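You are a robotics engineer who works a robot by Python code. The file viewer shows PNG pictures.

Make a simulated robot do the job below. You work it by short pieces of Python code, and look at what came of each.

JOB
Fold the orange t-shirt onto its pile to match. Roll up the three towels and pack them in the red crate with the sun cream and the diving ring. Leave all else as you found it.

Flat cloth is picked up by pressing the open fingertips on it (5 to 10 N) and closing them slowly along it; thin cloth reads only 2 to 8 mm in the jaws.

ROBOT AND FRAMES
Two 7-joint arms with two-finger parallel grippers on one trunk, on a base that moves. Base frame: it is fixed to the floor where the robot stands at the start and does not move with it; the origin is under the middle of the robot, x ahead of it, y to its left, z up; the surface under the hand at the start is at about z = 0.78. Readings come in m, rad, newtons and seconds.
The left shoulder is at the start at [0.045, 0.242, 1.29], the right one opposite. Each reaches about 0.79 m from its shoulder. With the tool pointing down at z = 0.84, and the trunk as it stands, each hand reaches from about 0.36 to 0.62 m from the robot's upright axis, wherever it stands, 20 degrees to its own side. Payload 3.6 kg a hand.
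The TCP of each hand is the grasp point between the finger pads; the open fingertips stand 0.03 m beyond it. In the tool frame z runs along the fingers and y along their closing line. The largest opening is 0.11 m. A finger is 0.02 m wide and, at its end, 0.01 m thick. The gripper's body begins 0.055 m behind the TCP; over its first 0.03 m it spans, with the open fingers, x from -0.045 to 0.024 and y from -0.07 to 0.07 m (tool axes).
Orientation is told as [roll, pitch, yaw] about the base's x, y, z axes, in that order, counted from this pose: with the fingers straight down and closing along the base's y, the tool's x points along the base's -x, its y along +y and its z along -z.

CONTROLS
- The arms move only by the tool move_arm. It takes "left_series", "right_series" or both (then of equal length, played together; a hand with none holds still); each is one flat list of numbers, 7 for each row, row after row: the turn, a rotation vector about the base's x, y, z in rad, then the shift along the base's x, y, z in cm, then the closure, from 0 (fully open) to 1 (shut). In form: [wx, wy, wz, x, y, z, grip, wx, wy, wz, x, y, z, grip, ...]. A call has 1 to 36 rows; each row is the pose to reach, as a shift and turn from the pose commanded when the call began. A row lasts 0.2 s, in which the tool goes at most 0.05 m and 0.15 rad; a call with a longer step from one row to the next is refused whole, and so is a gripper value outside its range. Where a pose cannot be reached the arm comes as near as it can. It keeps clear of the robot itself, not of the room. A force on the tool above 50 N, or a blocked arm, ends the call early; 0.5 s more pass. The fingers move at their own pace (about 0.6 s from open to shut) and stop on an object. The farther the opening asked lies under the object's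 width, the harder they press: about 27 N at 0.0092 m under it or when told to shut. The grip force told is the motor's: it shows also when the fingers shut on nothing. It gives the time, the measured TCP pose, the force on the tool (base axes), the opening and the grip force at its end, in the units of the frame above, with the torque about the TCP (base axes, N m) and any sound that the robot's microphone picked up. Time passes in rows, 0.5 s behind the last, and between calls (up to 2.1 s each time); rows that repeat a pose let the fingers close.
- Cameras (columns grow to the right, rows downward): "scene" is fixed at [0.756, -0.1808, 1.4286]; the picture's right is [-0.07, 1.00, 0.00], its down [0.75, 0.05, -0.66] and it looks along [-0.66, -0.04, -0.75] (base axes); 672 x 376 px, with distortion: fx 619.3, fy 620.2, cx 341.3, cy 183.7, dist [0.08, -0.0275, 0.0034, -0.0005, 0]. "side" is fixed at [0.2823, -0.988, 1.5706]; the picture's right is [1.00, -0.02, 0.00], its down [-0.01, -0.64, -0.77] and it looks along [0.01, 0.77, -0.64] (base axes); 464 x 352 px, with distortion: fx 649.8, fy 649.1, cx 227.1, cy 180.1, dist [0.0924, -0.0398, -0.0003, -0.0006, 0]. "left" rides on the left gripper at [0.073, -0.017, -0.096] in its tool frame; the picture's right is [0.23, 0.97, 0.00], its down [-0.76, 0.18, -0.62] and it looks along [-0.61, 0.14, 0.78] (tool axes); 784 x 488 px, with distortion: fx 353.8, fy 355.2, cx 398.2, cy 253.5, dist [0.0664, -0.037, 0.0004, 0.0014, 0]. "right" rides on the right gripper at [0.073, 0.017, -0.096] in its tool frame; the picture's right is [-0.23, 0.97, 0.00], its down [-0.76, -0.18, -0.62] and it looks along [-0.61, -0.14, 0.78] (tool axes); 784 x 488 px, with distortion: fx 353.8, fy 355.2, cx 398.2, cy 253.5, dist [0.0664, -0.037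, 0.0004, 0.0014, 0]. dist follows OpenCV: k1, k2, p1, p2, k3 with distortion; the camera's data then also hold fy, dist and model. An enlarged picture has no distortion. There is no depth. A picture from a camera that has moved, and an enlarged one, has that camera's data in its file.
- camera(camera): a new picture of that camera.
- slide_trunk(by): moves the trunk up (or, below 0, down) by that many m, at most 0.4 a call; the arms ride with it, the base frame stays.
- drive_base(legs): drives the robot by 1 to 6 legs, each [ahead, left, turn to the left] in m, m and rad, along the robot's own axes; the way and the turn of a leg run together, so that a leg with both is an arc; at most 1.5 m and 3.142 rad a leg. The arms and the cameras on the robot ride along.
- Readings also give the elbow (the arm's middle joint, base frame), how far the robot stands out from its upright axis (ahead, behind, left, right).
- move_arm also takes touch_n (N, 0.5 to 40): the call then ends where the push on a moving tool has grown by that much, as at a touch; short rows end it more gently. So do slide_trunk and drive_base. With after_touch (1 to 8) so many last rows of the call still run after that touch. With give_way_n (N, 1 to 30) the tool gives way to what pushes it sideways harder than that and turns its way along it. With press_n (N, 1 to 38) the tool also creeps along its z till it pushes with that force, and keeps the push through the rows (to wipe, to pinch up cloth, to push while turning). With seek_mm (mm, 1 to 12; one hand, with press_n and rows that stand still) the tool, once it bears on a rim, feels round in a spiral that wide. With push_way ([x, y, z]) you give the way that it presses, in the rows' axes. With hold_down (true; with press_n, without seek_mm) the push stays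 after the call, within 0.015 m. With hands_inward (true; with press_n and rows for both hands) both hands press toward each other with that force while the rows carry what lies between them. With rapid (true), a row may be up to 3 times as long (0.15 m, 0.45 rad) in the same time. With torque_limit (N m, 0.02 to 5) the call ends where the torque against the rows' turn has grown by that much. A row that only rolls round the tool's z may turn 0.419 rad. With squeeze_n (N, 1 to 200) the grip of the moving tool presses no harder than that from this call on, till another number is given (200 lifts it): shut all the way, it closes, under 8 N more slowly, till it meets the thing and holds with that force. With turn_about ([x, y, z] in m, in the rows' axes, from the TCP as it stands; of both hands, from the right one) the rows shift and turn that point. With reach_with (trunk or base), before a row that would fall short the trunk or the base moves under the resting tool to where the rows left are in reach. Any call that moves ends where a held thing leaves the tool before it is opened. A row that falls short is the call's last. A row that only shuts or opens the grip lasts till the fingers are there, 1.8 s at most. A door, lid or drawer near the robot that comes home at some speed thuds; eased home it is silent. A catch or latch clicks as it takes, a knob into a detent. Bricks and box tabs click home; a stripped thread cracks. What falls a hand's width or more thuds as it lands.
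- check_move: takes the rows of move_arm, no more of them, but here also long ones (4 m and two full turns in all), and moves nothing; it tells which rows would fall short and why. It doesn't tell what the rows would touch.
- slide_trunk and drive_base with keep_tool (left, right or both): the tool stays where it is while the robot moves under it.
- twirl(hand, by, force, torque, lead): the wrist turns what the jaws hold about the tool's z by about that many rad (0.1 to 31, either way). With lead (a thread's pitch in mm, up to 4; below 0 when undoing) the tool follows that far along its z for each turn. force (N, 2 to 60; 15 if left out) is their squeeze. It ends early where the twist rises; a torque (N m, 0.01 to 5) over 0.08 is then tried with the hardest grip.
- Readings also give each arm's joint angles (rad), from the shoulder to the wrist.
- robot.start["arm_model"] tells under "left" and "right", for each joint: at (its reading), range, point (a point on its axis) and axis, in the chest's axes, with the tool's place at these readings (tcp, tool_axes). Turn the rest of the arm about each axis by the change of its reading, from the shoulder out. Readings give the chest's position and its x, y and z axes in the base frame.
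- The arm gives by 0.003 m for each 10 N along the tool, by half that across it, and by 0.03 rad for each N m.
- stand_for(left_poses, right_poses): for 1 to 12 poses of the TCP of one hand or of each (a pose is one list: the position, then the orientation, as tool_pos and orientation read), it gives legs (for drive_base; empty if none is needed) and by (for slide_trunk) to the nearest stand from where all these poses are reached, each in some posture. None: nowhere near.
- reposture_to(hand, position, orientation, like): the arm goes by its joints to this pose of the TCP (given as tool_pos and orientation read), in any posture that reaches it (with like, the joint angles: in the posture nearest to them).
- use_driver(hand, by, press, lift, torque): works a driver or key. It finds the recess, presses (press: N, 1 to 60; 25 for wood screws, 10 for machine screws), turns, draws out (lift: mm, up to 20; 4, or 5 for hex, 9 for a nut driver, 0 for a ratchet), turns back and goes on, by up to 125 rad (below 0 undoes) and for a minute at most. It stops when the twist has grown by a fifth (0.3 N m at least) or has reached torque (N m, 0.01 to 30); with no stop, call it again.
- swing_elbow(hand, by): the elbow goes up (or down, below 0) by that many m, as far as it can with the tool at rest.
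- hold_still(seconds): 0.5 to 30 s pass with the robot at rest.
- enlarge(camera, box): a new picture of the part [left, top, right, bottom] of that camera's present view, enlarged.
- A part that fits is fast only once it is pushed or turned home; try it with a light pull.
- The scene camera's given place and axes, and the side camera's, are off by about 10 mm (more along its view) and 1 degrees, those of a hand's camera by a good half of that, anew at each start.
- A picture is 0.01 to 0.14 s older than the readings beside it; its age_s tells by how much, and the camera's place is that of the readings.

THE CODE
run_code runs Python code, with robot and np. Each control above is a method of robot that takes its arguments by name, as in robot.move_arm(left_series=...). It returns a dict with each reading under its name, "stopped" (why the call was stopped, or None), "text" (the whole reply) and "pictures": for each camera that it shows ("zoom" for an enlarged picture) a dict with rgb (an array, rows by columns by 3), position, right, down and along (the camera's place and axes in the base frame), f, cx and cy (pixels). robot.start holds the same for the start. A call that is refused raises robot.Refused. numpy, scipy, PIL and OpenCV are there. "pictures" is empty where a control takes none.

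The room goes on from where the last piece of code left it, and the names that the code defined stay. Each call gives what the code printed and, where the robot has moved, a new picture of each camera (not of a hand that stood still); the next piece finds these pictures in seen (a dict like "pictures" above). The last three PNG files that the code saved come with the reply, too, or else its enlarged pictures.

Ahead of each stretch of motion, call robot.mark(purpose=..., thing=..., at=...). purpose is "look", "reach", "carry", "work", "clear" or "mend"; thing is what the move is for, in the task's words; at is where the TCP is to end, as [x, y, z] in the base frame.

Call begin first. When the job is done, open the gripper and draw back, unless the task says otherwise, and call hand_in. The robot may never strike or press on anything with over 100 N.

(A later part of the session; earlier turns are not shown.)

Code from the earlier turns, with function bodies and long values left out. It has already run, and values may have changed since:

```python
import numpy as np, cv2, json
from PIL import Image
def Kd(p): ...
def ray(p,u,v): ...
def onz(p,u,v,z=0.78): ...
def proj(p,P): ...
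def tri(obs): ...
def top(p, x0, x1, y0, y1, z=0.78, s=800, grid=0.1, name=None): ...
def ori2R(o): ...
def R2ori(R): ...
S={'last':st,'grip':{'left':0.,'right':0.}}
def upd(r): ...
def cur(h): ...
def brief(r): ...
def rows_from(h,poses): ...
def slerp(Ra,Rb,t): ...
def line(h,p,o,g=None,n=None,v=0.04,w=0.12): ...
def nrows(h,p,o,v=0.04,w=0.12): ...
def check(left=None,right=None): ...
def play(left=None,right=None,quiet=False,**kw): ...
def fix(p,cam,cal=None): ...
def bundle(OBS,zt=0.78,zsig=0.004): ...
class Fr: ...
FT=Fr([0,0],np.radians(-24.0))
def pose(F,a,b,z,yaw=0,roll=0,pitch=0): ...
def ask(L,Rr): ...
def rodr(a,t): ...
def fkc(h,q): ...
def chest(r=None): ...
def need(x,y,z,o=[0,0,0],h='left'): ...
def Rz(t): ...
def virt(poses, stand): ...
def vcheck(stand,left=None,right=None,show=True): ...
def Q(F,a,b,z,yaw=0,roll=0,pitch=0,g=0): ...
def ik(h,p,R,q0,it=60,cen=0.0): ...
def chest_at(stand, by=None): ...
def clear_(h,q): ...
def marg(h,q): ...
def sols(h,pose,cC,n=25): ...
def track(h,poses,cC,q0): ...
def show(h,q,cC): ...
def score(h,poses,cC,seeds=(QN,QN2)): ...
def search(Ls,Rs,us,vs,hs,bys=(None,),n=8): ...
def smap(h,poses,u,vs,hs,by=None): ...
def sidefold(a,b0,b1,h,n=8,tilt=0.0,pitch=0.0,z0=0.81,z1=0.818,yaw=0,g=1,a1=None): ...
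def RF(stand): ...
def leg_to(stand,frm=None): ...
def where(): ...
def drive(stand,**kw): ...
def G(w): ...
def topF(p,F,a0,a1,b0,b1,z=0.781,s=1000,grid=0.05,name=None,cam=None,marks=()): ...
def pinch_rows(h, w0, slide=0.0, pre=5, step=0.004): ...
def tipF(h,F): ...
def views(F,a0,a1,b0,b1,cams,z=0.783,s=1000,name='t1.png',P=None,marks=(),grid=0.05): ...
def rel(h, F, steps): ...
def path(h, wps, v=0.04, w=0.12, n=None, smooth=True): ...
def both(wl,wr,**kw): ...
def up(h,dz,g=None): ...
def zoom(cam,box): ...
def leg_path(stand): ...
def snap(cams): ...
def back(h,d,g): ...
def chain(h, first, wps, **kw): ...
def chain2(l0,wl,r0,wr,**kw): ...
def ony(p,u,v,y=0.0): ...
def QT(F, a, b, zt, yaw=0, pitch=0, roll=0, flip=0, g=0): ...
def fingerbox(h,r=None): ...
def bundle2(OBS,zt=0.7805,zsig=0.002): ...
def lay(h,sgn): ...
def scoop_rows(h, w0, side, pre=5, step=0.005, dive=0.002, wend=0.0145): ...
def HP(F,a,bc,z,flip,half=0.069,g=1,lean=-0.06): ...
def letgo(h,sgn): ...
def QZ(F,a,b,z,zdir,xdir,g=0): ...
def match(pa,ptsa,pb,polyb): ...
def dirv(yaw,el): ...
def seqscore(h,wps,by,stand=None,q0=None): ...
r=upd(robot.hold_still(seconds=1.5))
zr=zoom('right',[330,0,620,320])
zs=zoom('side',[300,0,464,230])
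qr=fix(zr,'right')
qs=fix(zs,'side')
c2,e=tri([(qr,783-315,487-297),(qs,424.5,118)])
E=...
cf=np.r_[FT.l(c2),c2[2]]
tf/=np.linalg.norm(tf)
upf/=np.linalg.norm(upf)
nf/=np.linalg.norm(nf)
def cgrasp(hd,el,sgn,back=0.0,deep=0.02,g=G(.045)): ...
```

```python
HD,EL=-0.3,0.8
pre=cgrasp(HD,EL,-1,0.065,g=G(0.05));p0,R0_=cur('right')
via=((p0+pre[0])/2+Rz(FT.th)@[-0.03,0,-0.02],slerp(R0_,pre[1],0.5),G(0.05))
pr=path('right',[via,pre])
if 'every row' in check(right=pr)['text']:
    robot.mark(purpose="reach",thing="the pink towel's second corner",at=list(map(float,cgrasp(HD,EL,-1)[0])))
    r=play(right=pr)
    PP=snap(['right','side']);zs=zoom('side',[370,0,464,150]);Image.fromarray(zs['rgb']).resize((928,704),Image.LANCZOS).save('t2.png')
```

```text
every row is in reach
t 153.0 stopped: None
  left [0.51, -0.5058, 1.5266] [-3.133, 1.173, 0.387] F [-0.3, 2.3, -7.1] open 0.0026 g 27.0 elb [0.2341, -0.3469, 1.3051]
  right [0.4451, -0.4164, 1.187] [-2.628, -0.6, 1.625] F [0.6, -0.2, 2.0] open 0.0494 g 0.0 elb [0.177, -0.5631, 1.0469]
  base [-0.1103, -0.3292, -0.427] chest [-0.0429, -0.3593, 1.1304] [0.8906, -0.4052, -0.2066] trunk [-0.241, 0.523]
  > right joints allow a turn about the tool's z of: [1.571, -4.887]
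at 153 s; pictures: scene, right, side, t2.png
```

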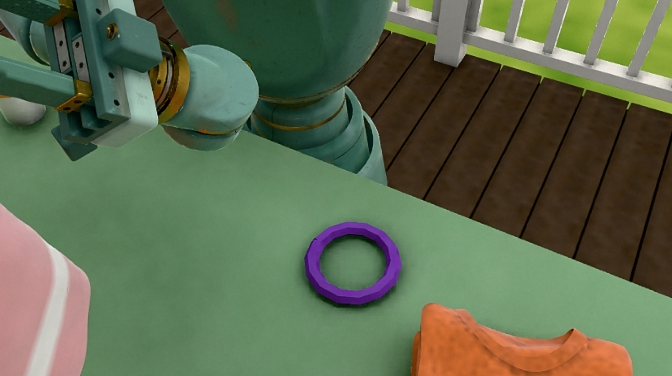

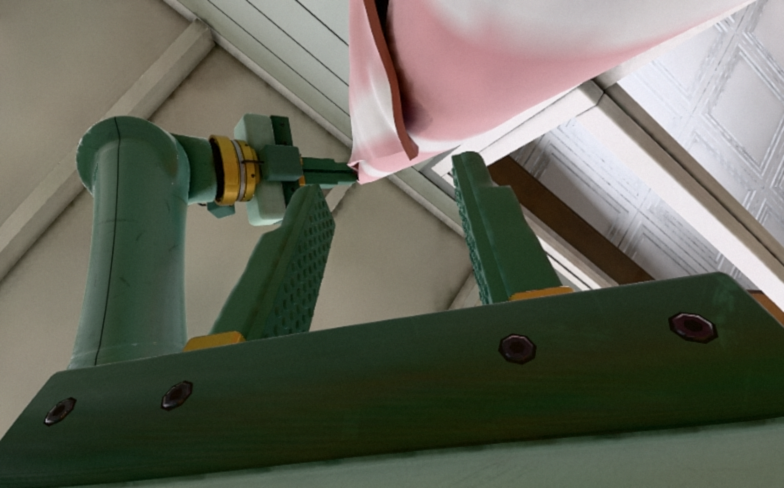

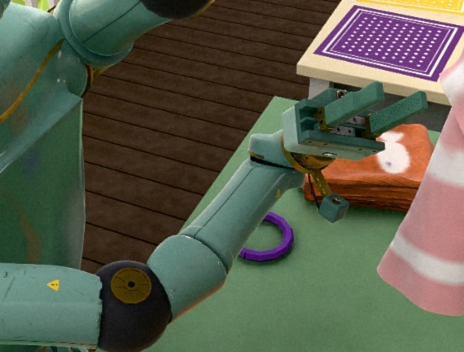

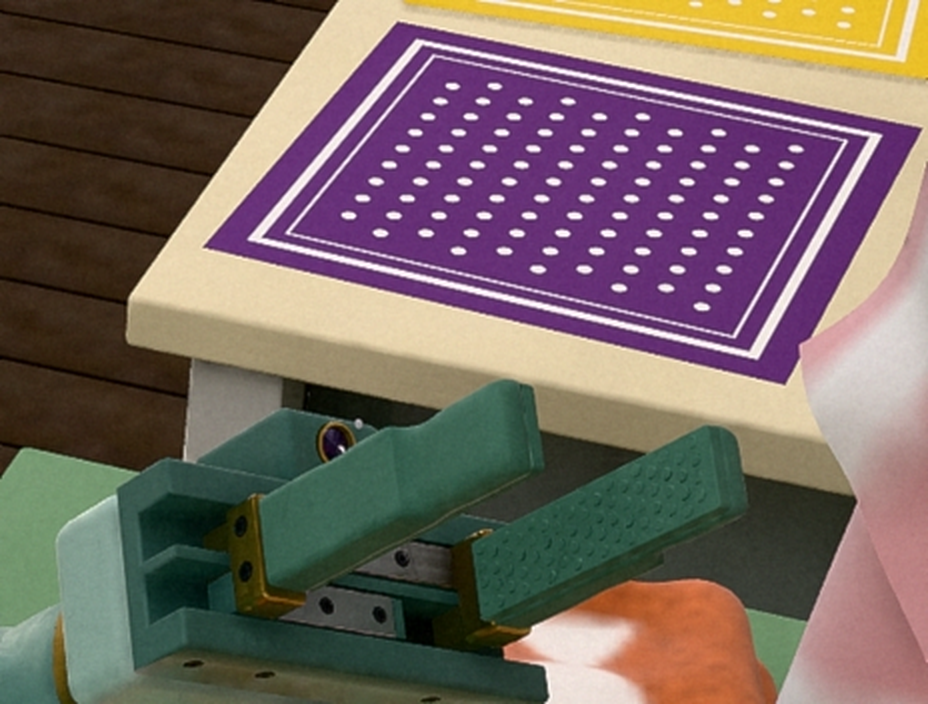

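```python
zr=zoom('right',[320,0,560,200]);Image.fromarray(zr['rgb']).save('t1.png')
qs=fix(zs,'side');p,R=cur('right')
c2,e=tri([(fix(PP['right'],'right'),413,157),(qs,400,172)]);print(FT.l(c2).round(3),c2[2].round(3),e,'tool',(R.T@(c2-p)).round(4))
w=S['last']['right_opening']/2
print('tips in side zoom x2',[(proj(qs,p+R@[x,s*w,0.03])*2).round() for s in(1,-1) for x in(0.01,-0.01)])
im=PP['right']['rgb'].copy();q=fix(PP['right'],'right')
for dz,col in [(0.03,(255,255,0)),(0.065,(0,255,255)),(0.08,(0,255,0))]:
    for f in fingerbox('right'): cv2.polylines(im,[proj(q,f+dz*R[:,2]).astype(np.int32)],True,col,1)
Image.fromarray(im[:260,260:620]).resize((1080,780),Image.LANCZOS).save('t2.png')
```

```text
[ 0.628 -0.204] 1.242 [0.0019, 0.0019] tool [-0.0079  0.0084  0.0751]
tips in side zoom x2 [array([709., 520.]), array([696., 435.]), array([543., 487.]), array([530., 399.])]
at 155 s; pictures: t1.png, t2.png
```

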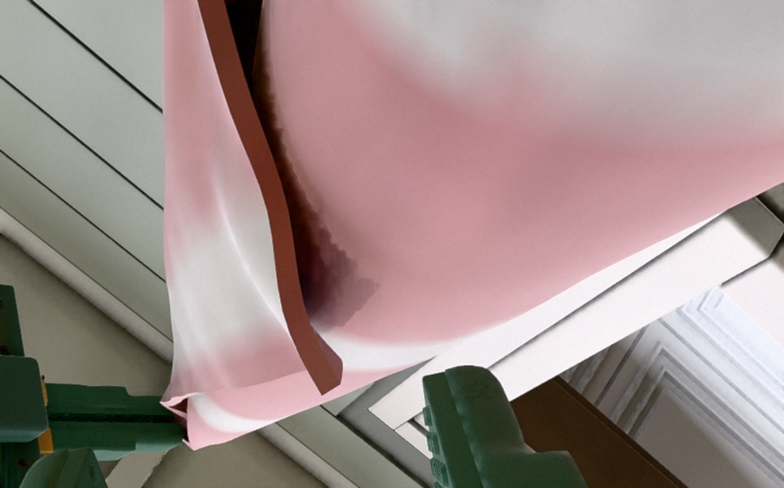

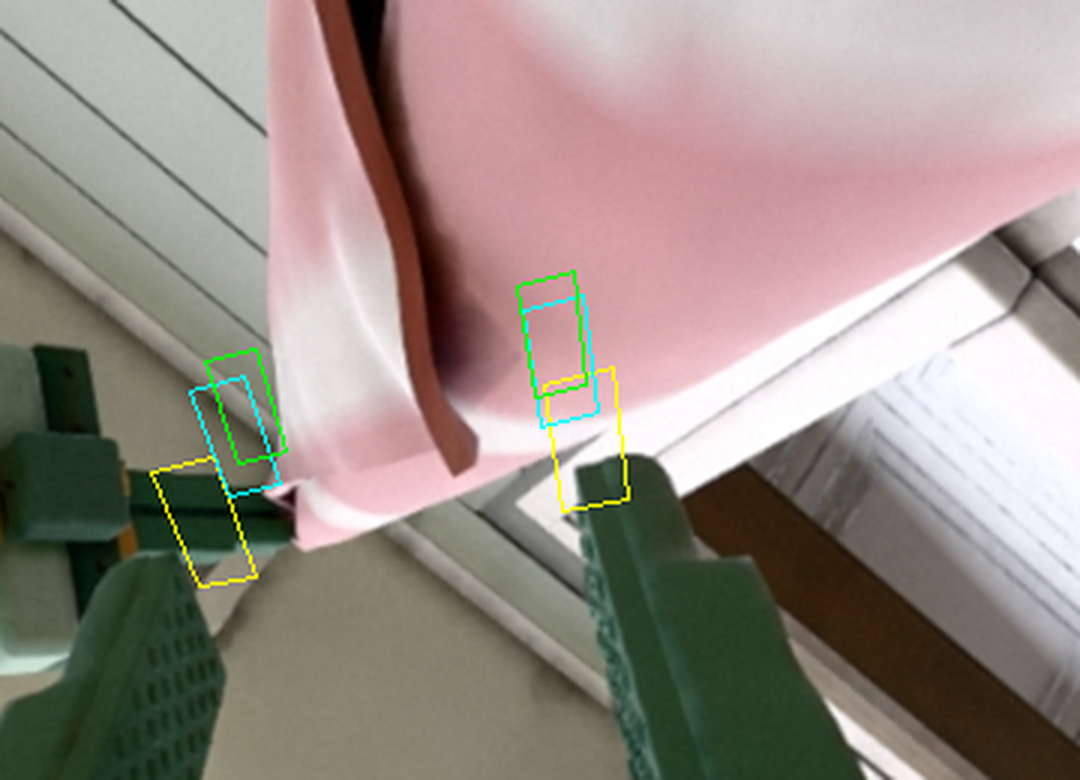

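```python
p,R=cur('right');tgt=p+R@[0.004,-0.007,0.068]
pr=[(p+(tgt-p)*t,R,G(0.05)) for t in [.3,.6,.85,1]]+[(tgt,R,G(0.03)),(tgt,R,1),(tgt,R,1),(tgt,R,1)]
if 'every row' in check(right=pr)['text']:
    r=play(right=pr);zr=zoom('right',[280,60,520,240])
```

```text
every row is in reach
t 157.2 stopped: None
  left [0.51, -0.5059, 1.5265] [-3.133, 1.173, 0.387] F [0.3, 1.8, -6.9] open 0.0026 g 27.1 elb [0.2341, -0.3469, 1.3051]
  right [0.4745, -0.4538, 1.2364] [-2.63, -0.602, 1.63] F [0.6, 0.0, 1.6] open 0.0029 g 27.0 elb [0.1851, -0.5829, 1.086]
  base [-0.1103, -0.3292, -0.427] chest [-0.0429, -0.3593, 1.1306] [0.8906, -0.4052, -0.2064] trunk [-0.241, 0.523]
  > right joints allow a turn about the tool's z of: [1.745, -5.061]
at 157 s; pictures: scene, right, side, 322_zoom.png
```

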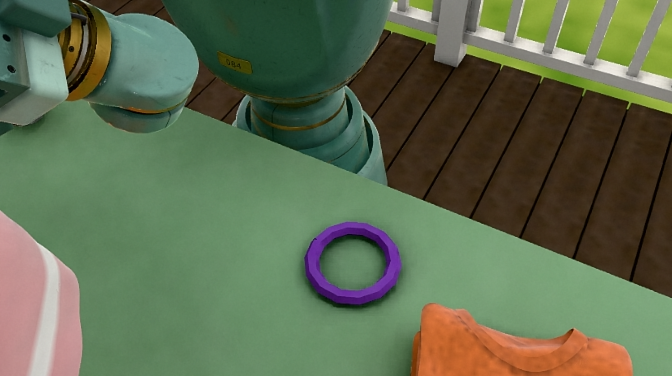

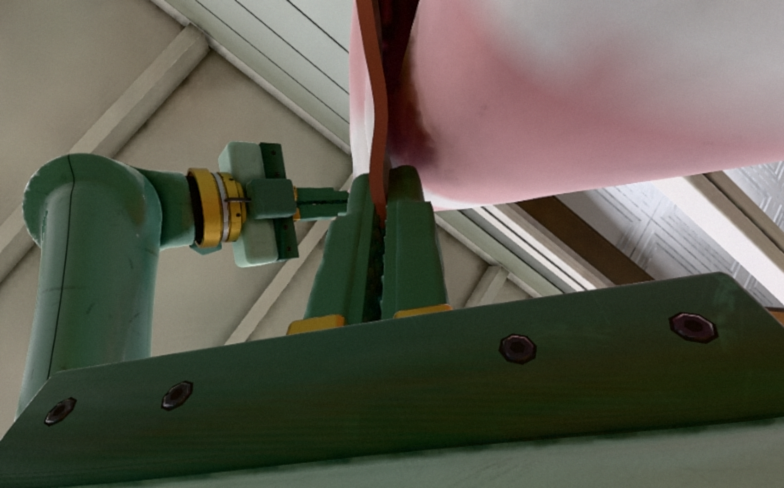

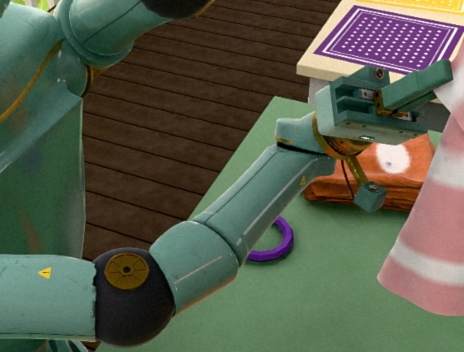

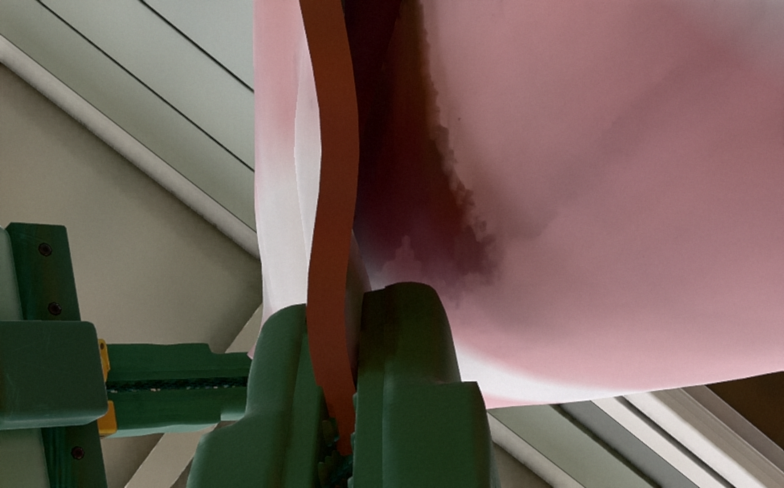

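```python
tl=tipF('left',FT);tr=tipF('right',FT);D0=np.linalg.norm(tl-tr);print(tl,tr,D0)
def tipP(F,t,R,g=1): return (F.w(*t)-0.03*R[:,2],R,g)
def steer(cend,Rl,Rr_,D1,n):
    tl=tipF('left',FT);tr=tipF('right',FT);D0=np.linalg.norm(tl-tr);c0=(tl+tr)/2;d0=(tl-tr)/D0;d1=np.array([0,1.,0])
    ax=np.cross(d0,d1);an=np.arctan2(np.linalg.norm(ax),d0@d1);ax/=np.linalg.norm(ax);L=[];Rw=[]
    for t in np.arange(1,n+1)/n:
        s=t*0.5+0.5*(1-np.cos(np.pi*t))/2
        d=rodr(ax,an*s)@d0*(D0+(D1-D0)*s-0.012*np.sin(np.pi*s))/2;c=c0+(np.array(cend)-c0)*s
        L.append(tipP(FT,c+d,slerp(cur('left')[1],Rl,s)));Rw.append(tipP(FT,c-d,slerp(cur('right')[1],Rr_,s)))
    return dict(left=L,right=Rw)
Rl=QZ(FT,0,0,0,[.95,-.2,-.25],[0,1,0])[1];Rr_=QZ(FT,0,0,0,[.62,.75,-.2],[.75,-.62,0])[1]
mv=steer([.72,-.335,1.42],Rl,Rr_,0.287,22)
if 'every row' in check(**mv)['text']:
    robot.mark(purpose="work",thing="the pink towel: spread it between the hands",at=list(map(float,mv['left'][-1][0])))
    r=play(**mv)
```

```text
[ 0.69101371 -0.23495298  1.5381212 ] [ 0.6379101  -0.22796593  1.25796035] 0.2852348412458398
every row is in reach
t 164.8 stopped: None
  left [0.556, -0.4503, 1.4274] [1.316, -0.054, -2.18] F [-0.4, 1.2, -3.2] open 0.0026 g 27.1 elb [0.3661, -0.2101, 1.218]
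  right [0.4369, -0.7435, 1.4263] [-1.368, 0.005, 2.033] F [1.9, -0.3, 0.2] open 0.0027 g 27.1 elb [0.015, -0.77, 1.336]
  base [-0.1103, -0.3292, -0.427] chest [-0.0429, -0.3595, 1.1303] [0.8905, -0.4052, -0.2068] trunk [-0.241, 0.523]
  > left joints allow a turn about the tool's z of: [2.443, -4.189]
  > right joints allow a turn about the tool's z of: [2.618, -3.84]
at 165 s; pictures: scene, right, left, side
```

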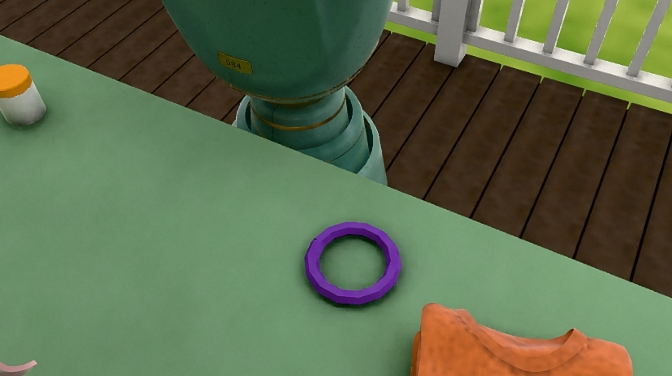

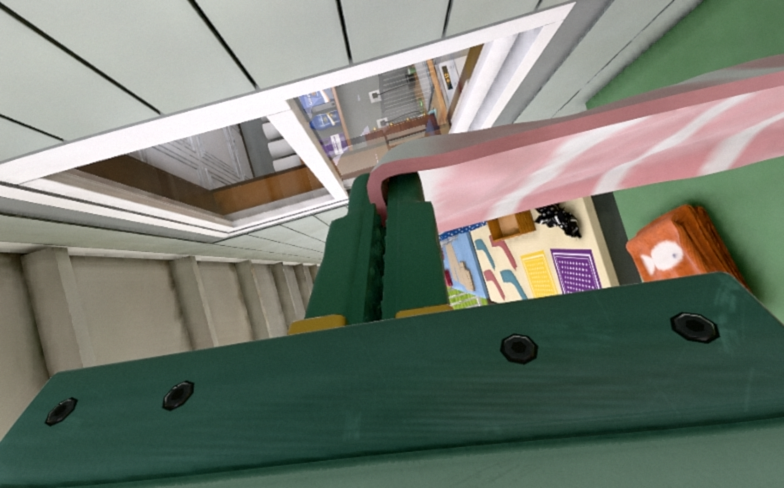

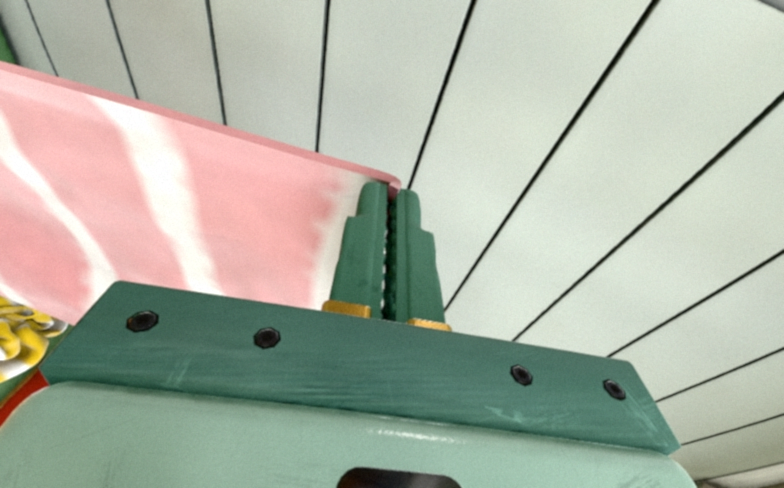

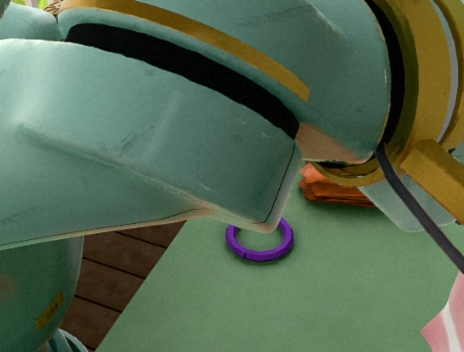

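```python
cb,e=tri([(fix(seen['scene'],'scene'),36,363),(fix(seen['side'],'side'),421,331)]);print(FT.l(cb).round(3),cb[2].round(3),e,tipF('left',FT),tipF('right',FT))
def holdpose(u,z,flip,vc=-0.335,D=0.287,inl=0.2,inr=0.8,g=1):
    return QT(FT,u,vc+D/2,z,-np.pi/2,-inl,flip=flip,g=g),QT(FT,u,vc-D/2,z,np.pi/2,-inr,flip=flip,g=g)
for u in [0.8,0.84,0.88]:
    for zt in [1.36,1.30]:
        l,r_=holdpose(u,zt,-1.35,inr=0.65);print(u,zt,end=' ');check(left=[l],right=[r_])
```

```text
[ 0.675 -0.22 ] 0.884 [0.0007, 0.0007] [ 0.71951479 -0.1911168   1.41984957] [ 0.7202583  -0.47886845  1.4202578 ]
0.8 1.36 every row is in reach
0.8 1.3 every row is in reach
0.84 1.36 right hand would fall short: row 1 (row 1: the arm is stretched; short by 0.017 m and 0.035 rad; the last pose is in reach with the trunk moved by 0.1 m; with reach_with the robot looks for a place from which the rows are in reach)
0.84 1.3 every row is in reach
0.88 1.36 left hand would fall short: row 1 (row 1: the arm is stretched; short by 0.012 m and 0.0 rad; the last pose is in reach with the trunk moved by 0.1 m; with reach_with the robot looks for a place from which the rows are in reach)
right hand would fall short: row 1 (row 1: the arm is stretched; short by 0.087 m and 0.14 rad; no clear posture reaches the last pose from here; it does with the base 0.1 m ahead and 0.0 to the left; with reach_with the robot looks for a place from which the rows are in reach)
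0.88 1.3 right hand would fall short: row 1 (row 1: the arm is stretched; short by 0.051 m and 0.07 rad; no clear posture reaches the last pose from here; it does with the base 0.1 m ahead and 0.0 to the left; with reach_with the robot looks for a place from which the rows are in reach)
at 167 s; pictures: scene, side
```

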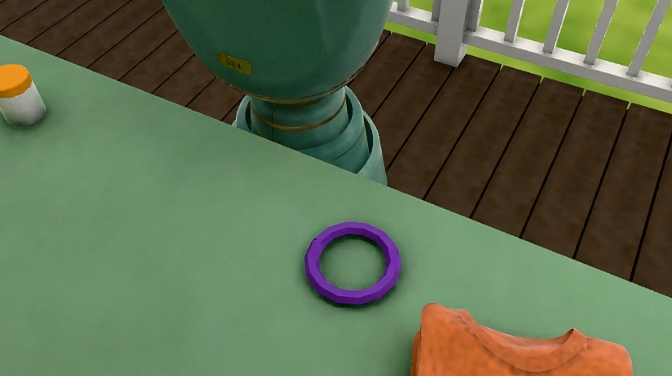

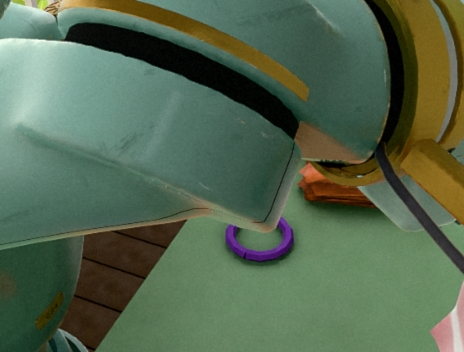

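```python
def lowest(h,pose,w=0.11):
    p,R,_=pose;cy=-0.017 if h=='left' else 0.017
    pts=[[x,y,z] for x in(-.045,.024) for y in(-.07,.07) for z in(-.055,-.085)]+[[x,y,-.12] for x in(-.048,.03) for y in(-.072,.072)]
    pts+=[[.073+a,cy+b,-.096+c] for a in(-.02,.03) for b in(-.022,.022) for c in(.012,-.035)]
    pts+=[[.055*np.cos(t),.055*np.sin(t),z] for t in np.arange(8)*np.pi/4 for z in(-.135,-.2)]
    return float((p+np.array(pts)@R.T)[:,2].min())
def HH(seq,**kw):
    pp=[holdpose(*s[:3],**{**kw,**(s[3] if len(s)>3 else {})}) for s in seq];return [p[0] for p in pp],[p[1] for p in pp]
wl,wr=HH([(.80,1.375,-1.35),(.835,1.325,-1.35),(.80,1.275,-1.3),(.70,1.17,-1.05),(.59,1.06,-.75)],inr=0.65)
mvA=both(wl,wr,v=0.035);check(**mvA);print(len(mvA['left']))
u0,v0,h0=where()
l2,r2=HH([(.47,1.06,-.75),(.39,.94,-.5),(.33,.84,-.35),(.305,.80,-.3),(.31,.835,0),(.35,.85,.35),(.40,.81,.65)],inr=0.55,inl=0.15)
vcheck((u0-0.12,v0,h0),l2,r2);print([round(lowest('right',p),3) for p in r2],[round(lowest('left',p),3) for p in l2])
```

```text
every row is in reach
15
[-0.09 -0.35 -0.01] every row is in reach
[1.056, 0.959, 0.867, 0.83, 0.878, 0.882, 0.815] [1.071, 0.977, 0.892, 0.856, 0.915, 0.902, 0.832]
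at 167 s; pictures: scene, side
```

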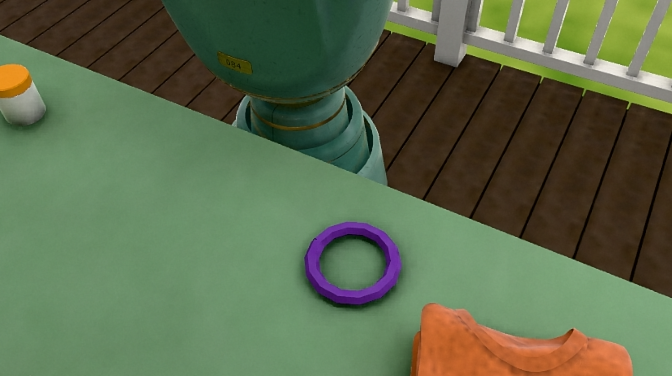

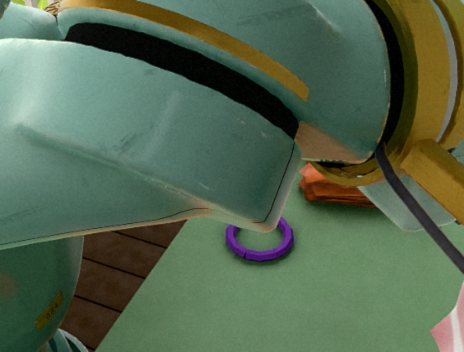

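```python
JAR=np.array([0.0935,-0.697])
def handpts(h,pose):
    p,R,_=pose;cy=-0.017 if h=='left' else 0.017
    pts=[[x,y,z] for x in(-.045,.024) for y in(-.07,-.035,0,.035,.07) for z in(-.055,-.085)]+[[x,y,-.12] for x in(-.048,.03) for y in(-.072,0,.072)]
    pts+=[[.073+a,cy+b,-.096+c] for a in(-.02,.005,.03) for b in(-.022,0,.022) for c in(.012,-.012,-.035)]
    pts+=[[.055*np.cos(t),.055*np.sin(t),z] for t in np.arange(8)*np.pi/4 for z in(-.135,-.2)]
    return p+np.array(pts)@R.T
def jargap(h,poses):
    P=np.vstack([handpts(h,p) for p in poses]);dr=np.maximum(np.linalg.norm(P[:,:2]-JAR,axis=1)-0.03,0);dz=np.maximum(P[:,2]-0.847,0);return round(float(np.hypot(dr,dz).min()),3)
VC=-0.29
wl,wr=HH([(.80,1.375,-1.35,dict(vc=-0.305)),(.83,1.325,-1.35),(.80,1.275,-1.3),(.70,1.17,-1.05),(.59,1.06,-.75)],inr=0.65,vc=VC)
mvA=both(wl,wr,v=0.035)
l2,r2=HH([(.47,1.06,-.75),(.39,.94,-.5),(.33,.84,-.35),(.305,.80,-.3),(.31,.835,0),(.35,.85,.35),(.40,.81,.65)],inr=0.45,inl=0.15,vc=VC)
print(jargap('right',r2))
if 'every row' in check(**mvA)['text'] and vcheck((u0-0.12,v0,h0),l2,r2):
    robot.mark(purpose="work",thing="the pink towel: lay it out flat",at=list(map(float,l2[3][0])))
    r=play(**mvA,quiet=True)
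    if not r['stopped']:
        r=upd(robot.drive_base(legs=[[-0.12,0,0]]));print(where(),tipF('left',FT),tipF('right',FT))
        mvB=both(l2[1:4],r2[1:4],v=0.03)
        if not r['stopped'] and 'every row' in check(**mvB)['text']: r=play(**mvB)
```

```text
0.033
every row is in reach
[-0.09 -0.35 -0.01] every row is in reach
(-0.08989086103593323, -0.3377630576339256, -0.008120979521360872) [ 0.46886627 -0.14696423  1.06077139] [ 0.46772516 -0.4335203   1.06036041]
every row is in reach
t 176.0 stopped: None
  left [0.2138, -0.2512, 0.8285] [0.304, -0.147, -2.033] F [0.2, -1.3, 1.0] open 0.0026 g 27.2 elb [0.1619, 0.084, 0.96]
  right [0.0906, -0.5287, 0.826] [-0.332, -0.431, 1.295] F [1.0, 0.9, -0.1] open 0.0027 g 27.2 elb [-0.137, -0.8251, 1.05]
  base [-0.2191, -0.2722, -0.427] chest [-0.1531, -0.3095, 1.1297] [0.8898, -0.4068, -0.2071] trunk [-0.241, 0.523]
  > left joints allow a turn about the tool's z of: [3.142, -2.793]
  > right joints allow a turn about the tool's z of: [0.698, -6.283]
at 176 s; pictures: scene, right, left, side
```

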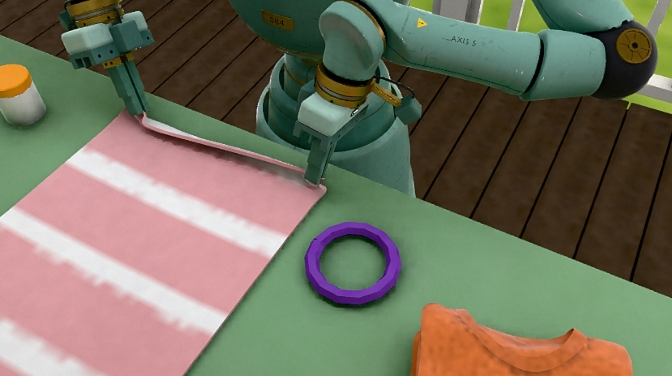

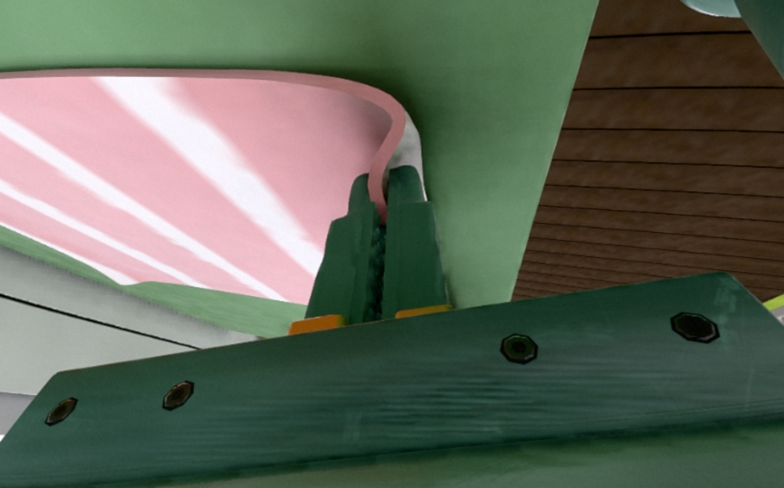

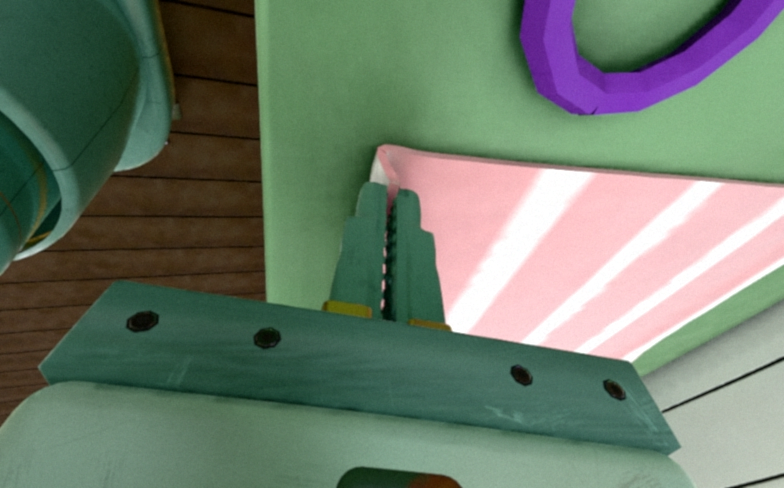

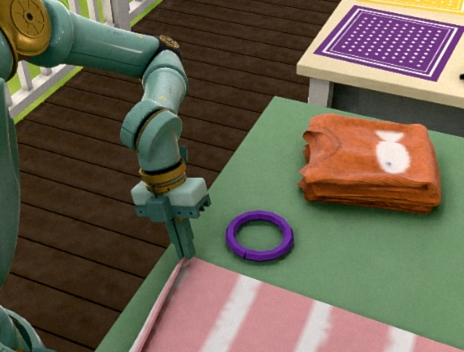

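```python
views(FT,0.24,0.95,-0.52,-0.06,['scene','left','right'],s=1000,z=0.784)
print(S['last']['left_joint angles'],S['last']['right_joint angles'])
zc=zoom('scene',[90,80,350,230]);Image.fromarray(zc['rgb']).resize((1344,756),Image.LANCZOS).save('t2.png')
```

```text
[0.677, 0.979, -0.855, 2.44, 1.374, -1.848, 0.169] [1.473, 0.871, -1.796, 2.351, -2.651, 1.101, 2.864]
at 176 s; pictures: t1.png, t2.png
```

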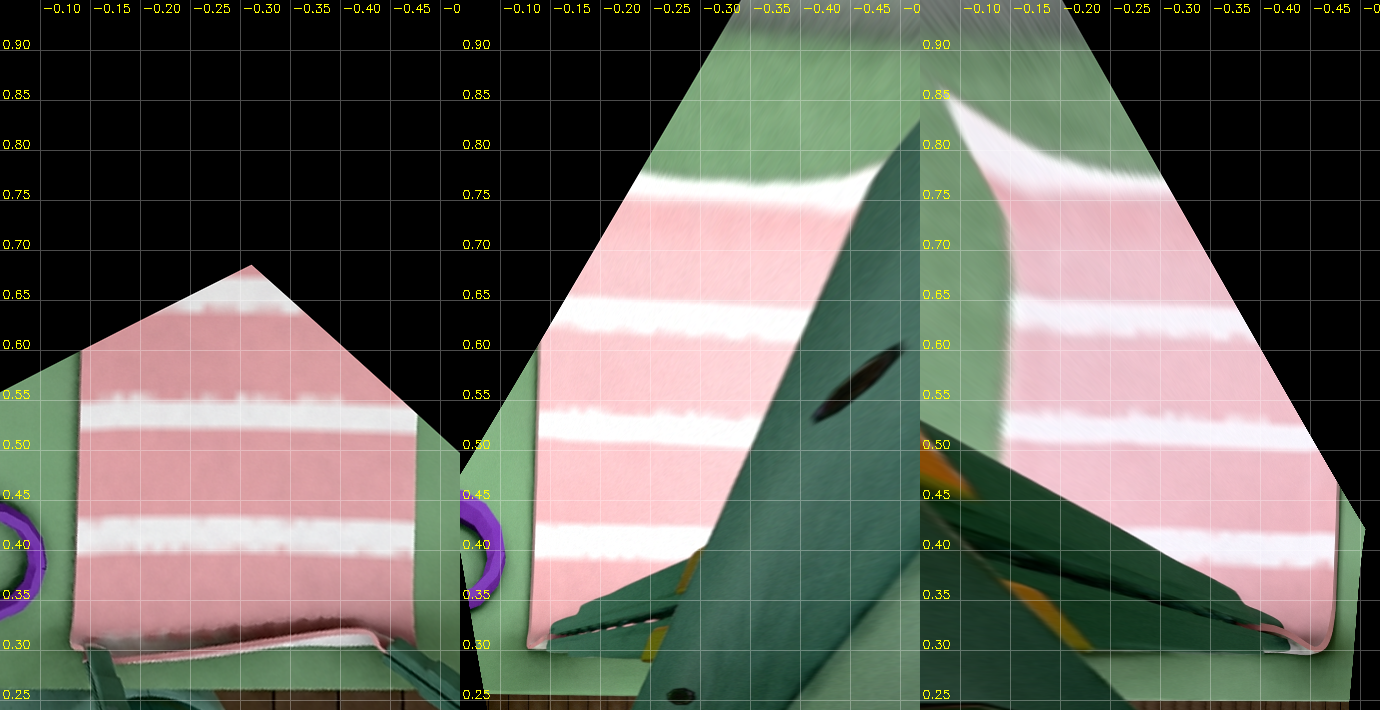

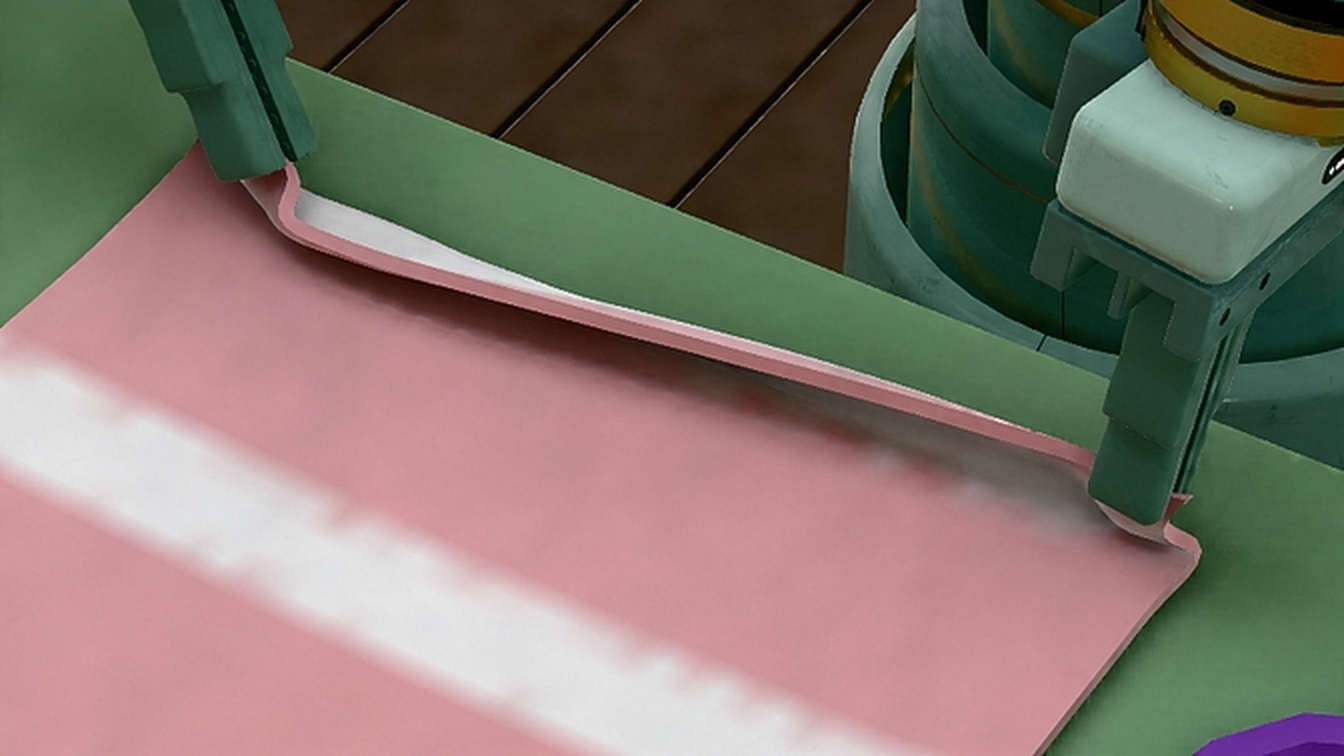

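```python
l3,r3=HH([(.307,.807,-.15),(.314,.812,.02),(.323,.814,.18),(.334,.813,.33),(.344,.81,.47),(.353,.806,.6),(.36,.801,.72)],inr=0.4,inl=0.12,vc=VC,D=0.291)
print(jargap('right',r3),[round(lowest('right',p),3) for p in r3])
l3=[(p,R,g) for p,R,g in l3]
mv=both(l3,r3,v=0.012,w=0.11)
if 'every row' in check(**mv)['text']:
    robot.mark(purpose="work",thing="the pink towel: first turn of the roll",at=list(map(float,l3[-1][0])))
    r=play(**mv)
    zc=zoom('scene',[90,80,350,230]);Image.fromarray(zc['rgb']).resize((1344,756),Image.LANCZOS).save('t2.png')
```

```text
0.011 [0.865, 0.877, 0.869, 0.856, 0.84, 0.823, 0.807]
every row is in reach
t 179.1 stopped: None
  left [0.2894, -0.2815, 0.8228] [-0.723, -0.087, -1.913] F [0.8, -2.4, 1.2] open 0.0026 g 27.2 elb [0.2549, -0.072, 1.0101]
  right [0.1642, -0.5621, 0.8213] [0.761, -0.293, 0.88] F [-0.7, 0.6, -0.7] open 0.0027 g 27.0 elb [-0.0239, -0.752, 1.044]
  base [-0.2191, -0.2722, -0.427] chest [-0.1532, -0.3091, 1.1312] [0.89, -0.4069, -0.2058] trunk [-0.241, 0.523]
  > left joints allow a turn about the tool's z of: [3.491, -3.316]
  > right joints allow a turn about the tool's z of: [1.222, -4.712]
at 179 s; pictures: scene, right, left, side, t2.png
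```

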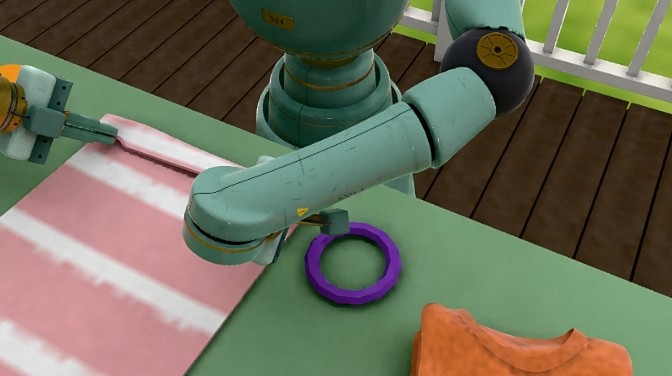

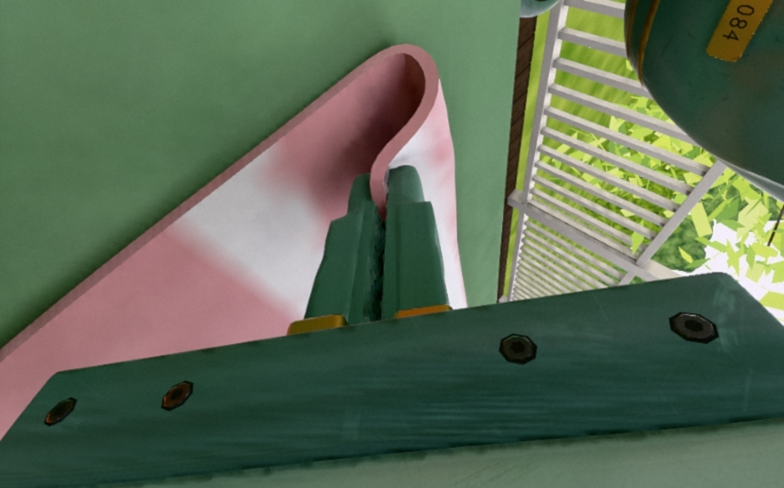

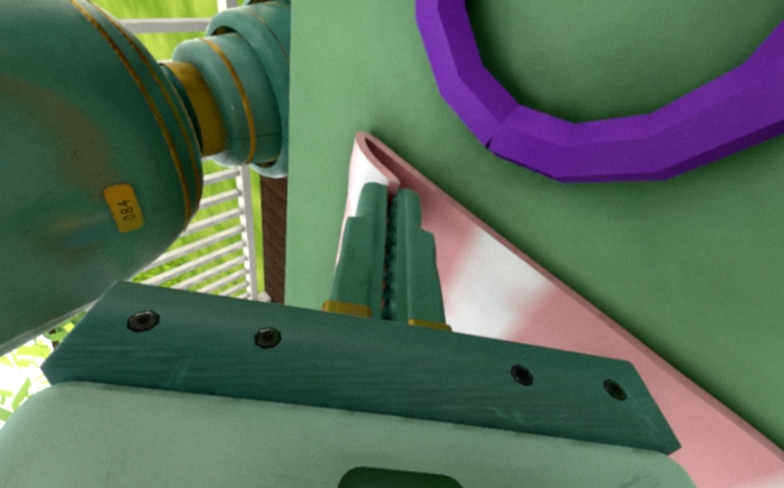

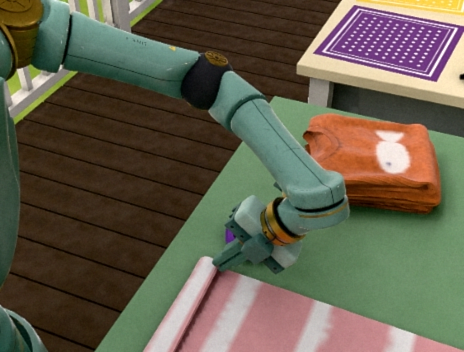

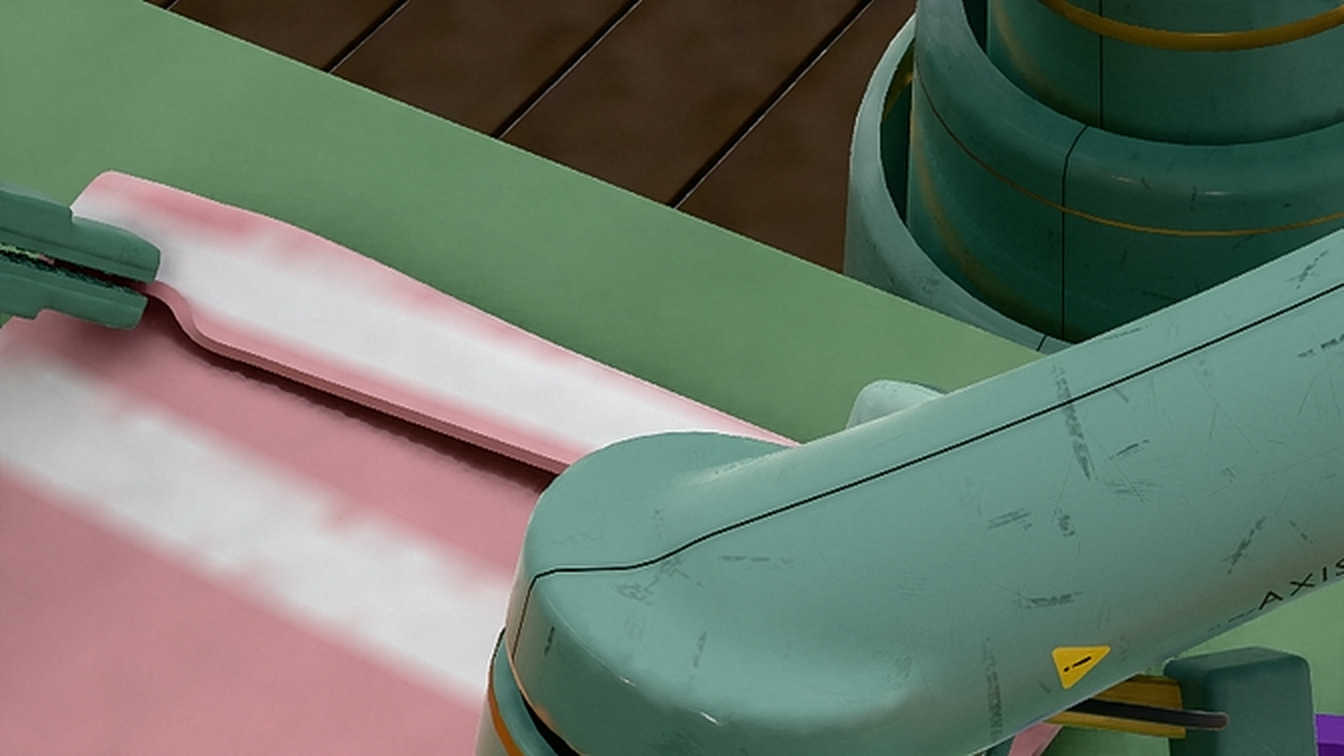

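```python
VT=-0.305;HB=0.085
def RP(h,u,z,flip,w,vt=None,hb=None,lean=0.0,F=None):
    s=1 if h=='left' else -1;vt=VT if vt is None else vt;hb=HB if hb is None else hb
    return QT(F or FT,u,vt+s*hb,z,-s*np.pi/2,-lean,flip=flip,g=G(w))
l0=[back('left',0.0,G(0.014)),back('left',0.008,G(0.016)),back('left',0.02,G(0.016)),back('left',0.035,G(0.02))]
pl=chain('left',l0,[RP('left',.38,.85,.3,.06,hb=.12),RP('left',.345,.84,-.25,.075)])
if 'every row' in check(left=pl)['text']:
    robot.mark(purpose="reach",thing="the pink towel's first fold",at=list(map(float,pl[-1][0])))
    r=play(left=pl)
    zc=zoom('scene',[90,80,350,230]);Image.fromarray(zc['rgb']).resize((1344,756),Image.LANCZOS).save('t2.png');zs=zoom('side',[130,230,290,352])
```

```text
every row is in reach
t 182.4 stopped: None
  left [0.2187, -0.3385, 0.8691] [0.249, -0.003, -1.99] F [0.0, -0.4, -0.5] open 0.0755 g 0.1 elb [0.2509, -0.042, 1.009]
  right [0.164, -0.5624, 0.8212] [0.761, -0.293, 0.88] F [-1.0, -0.3, -0.7] open 0.0027 g 27.1 elb [-0.0241, -0.7533, 1.0441]
  base [-0.2191, -0.2722, -0.427] chest [-0.1532, -0.3094, 1.1308] [0.8899, -0.4069, -0.2062] trunk [-0.241, 0.523]
  > left joints allow a turn about the tool's z of: [3.84, -2.269]
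at 182 s; pictures: scene, left, side, t2.png
```

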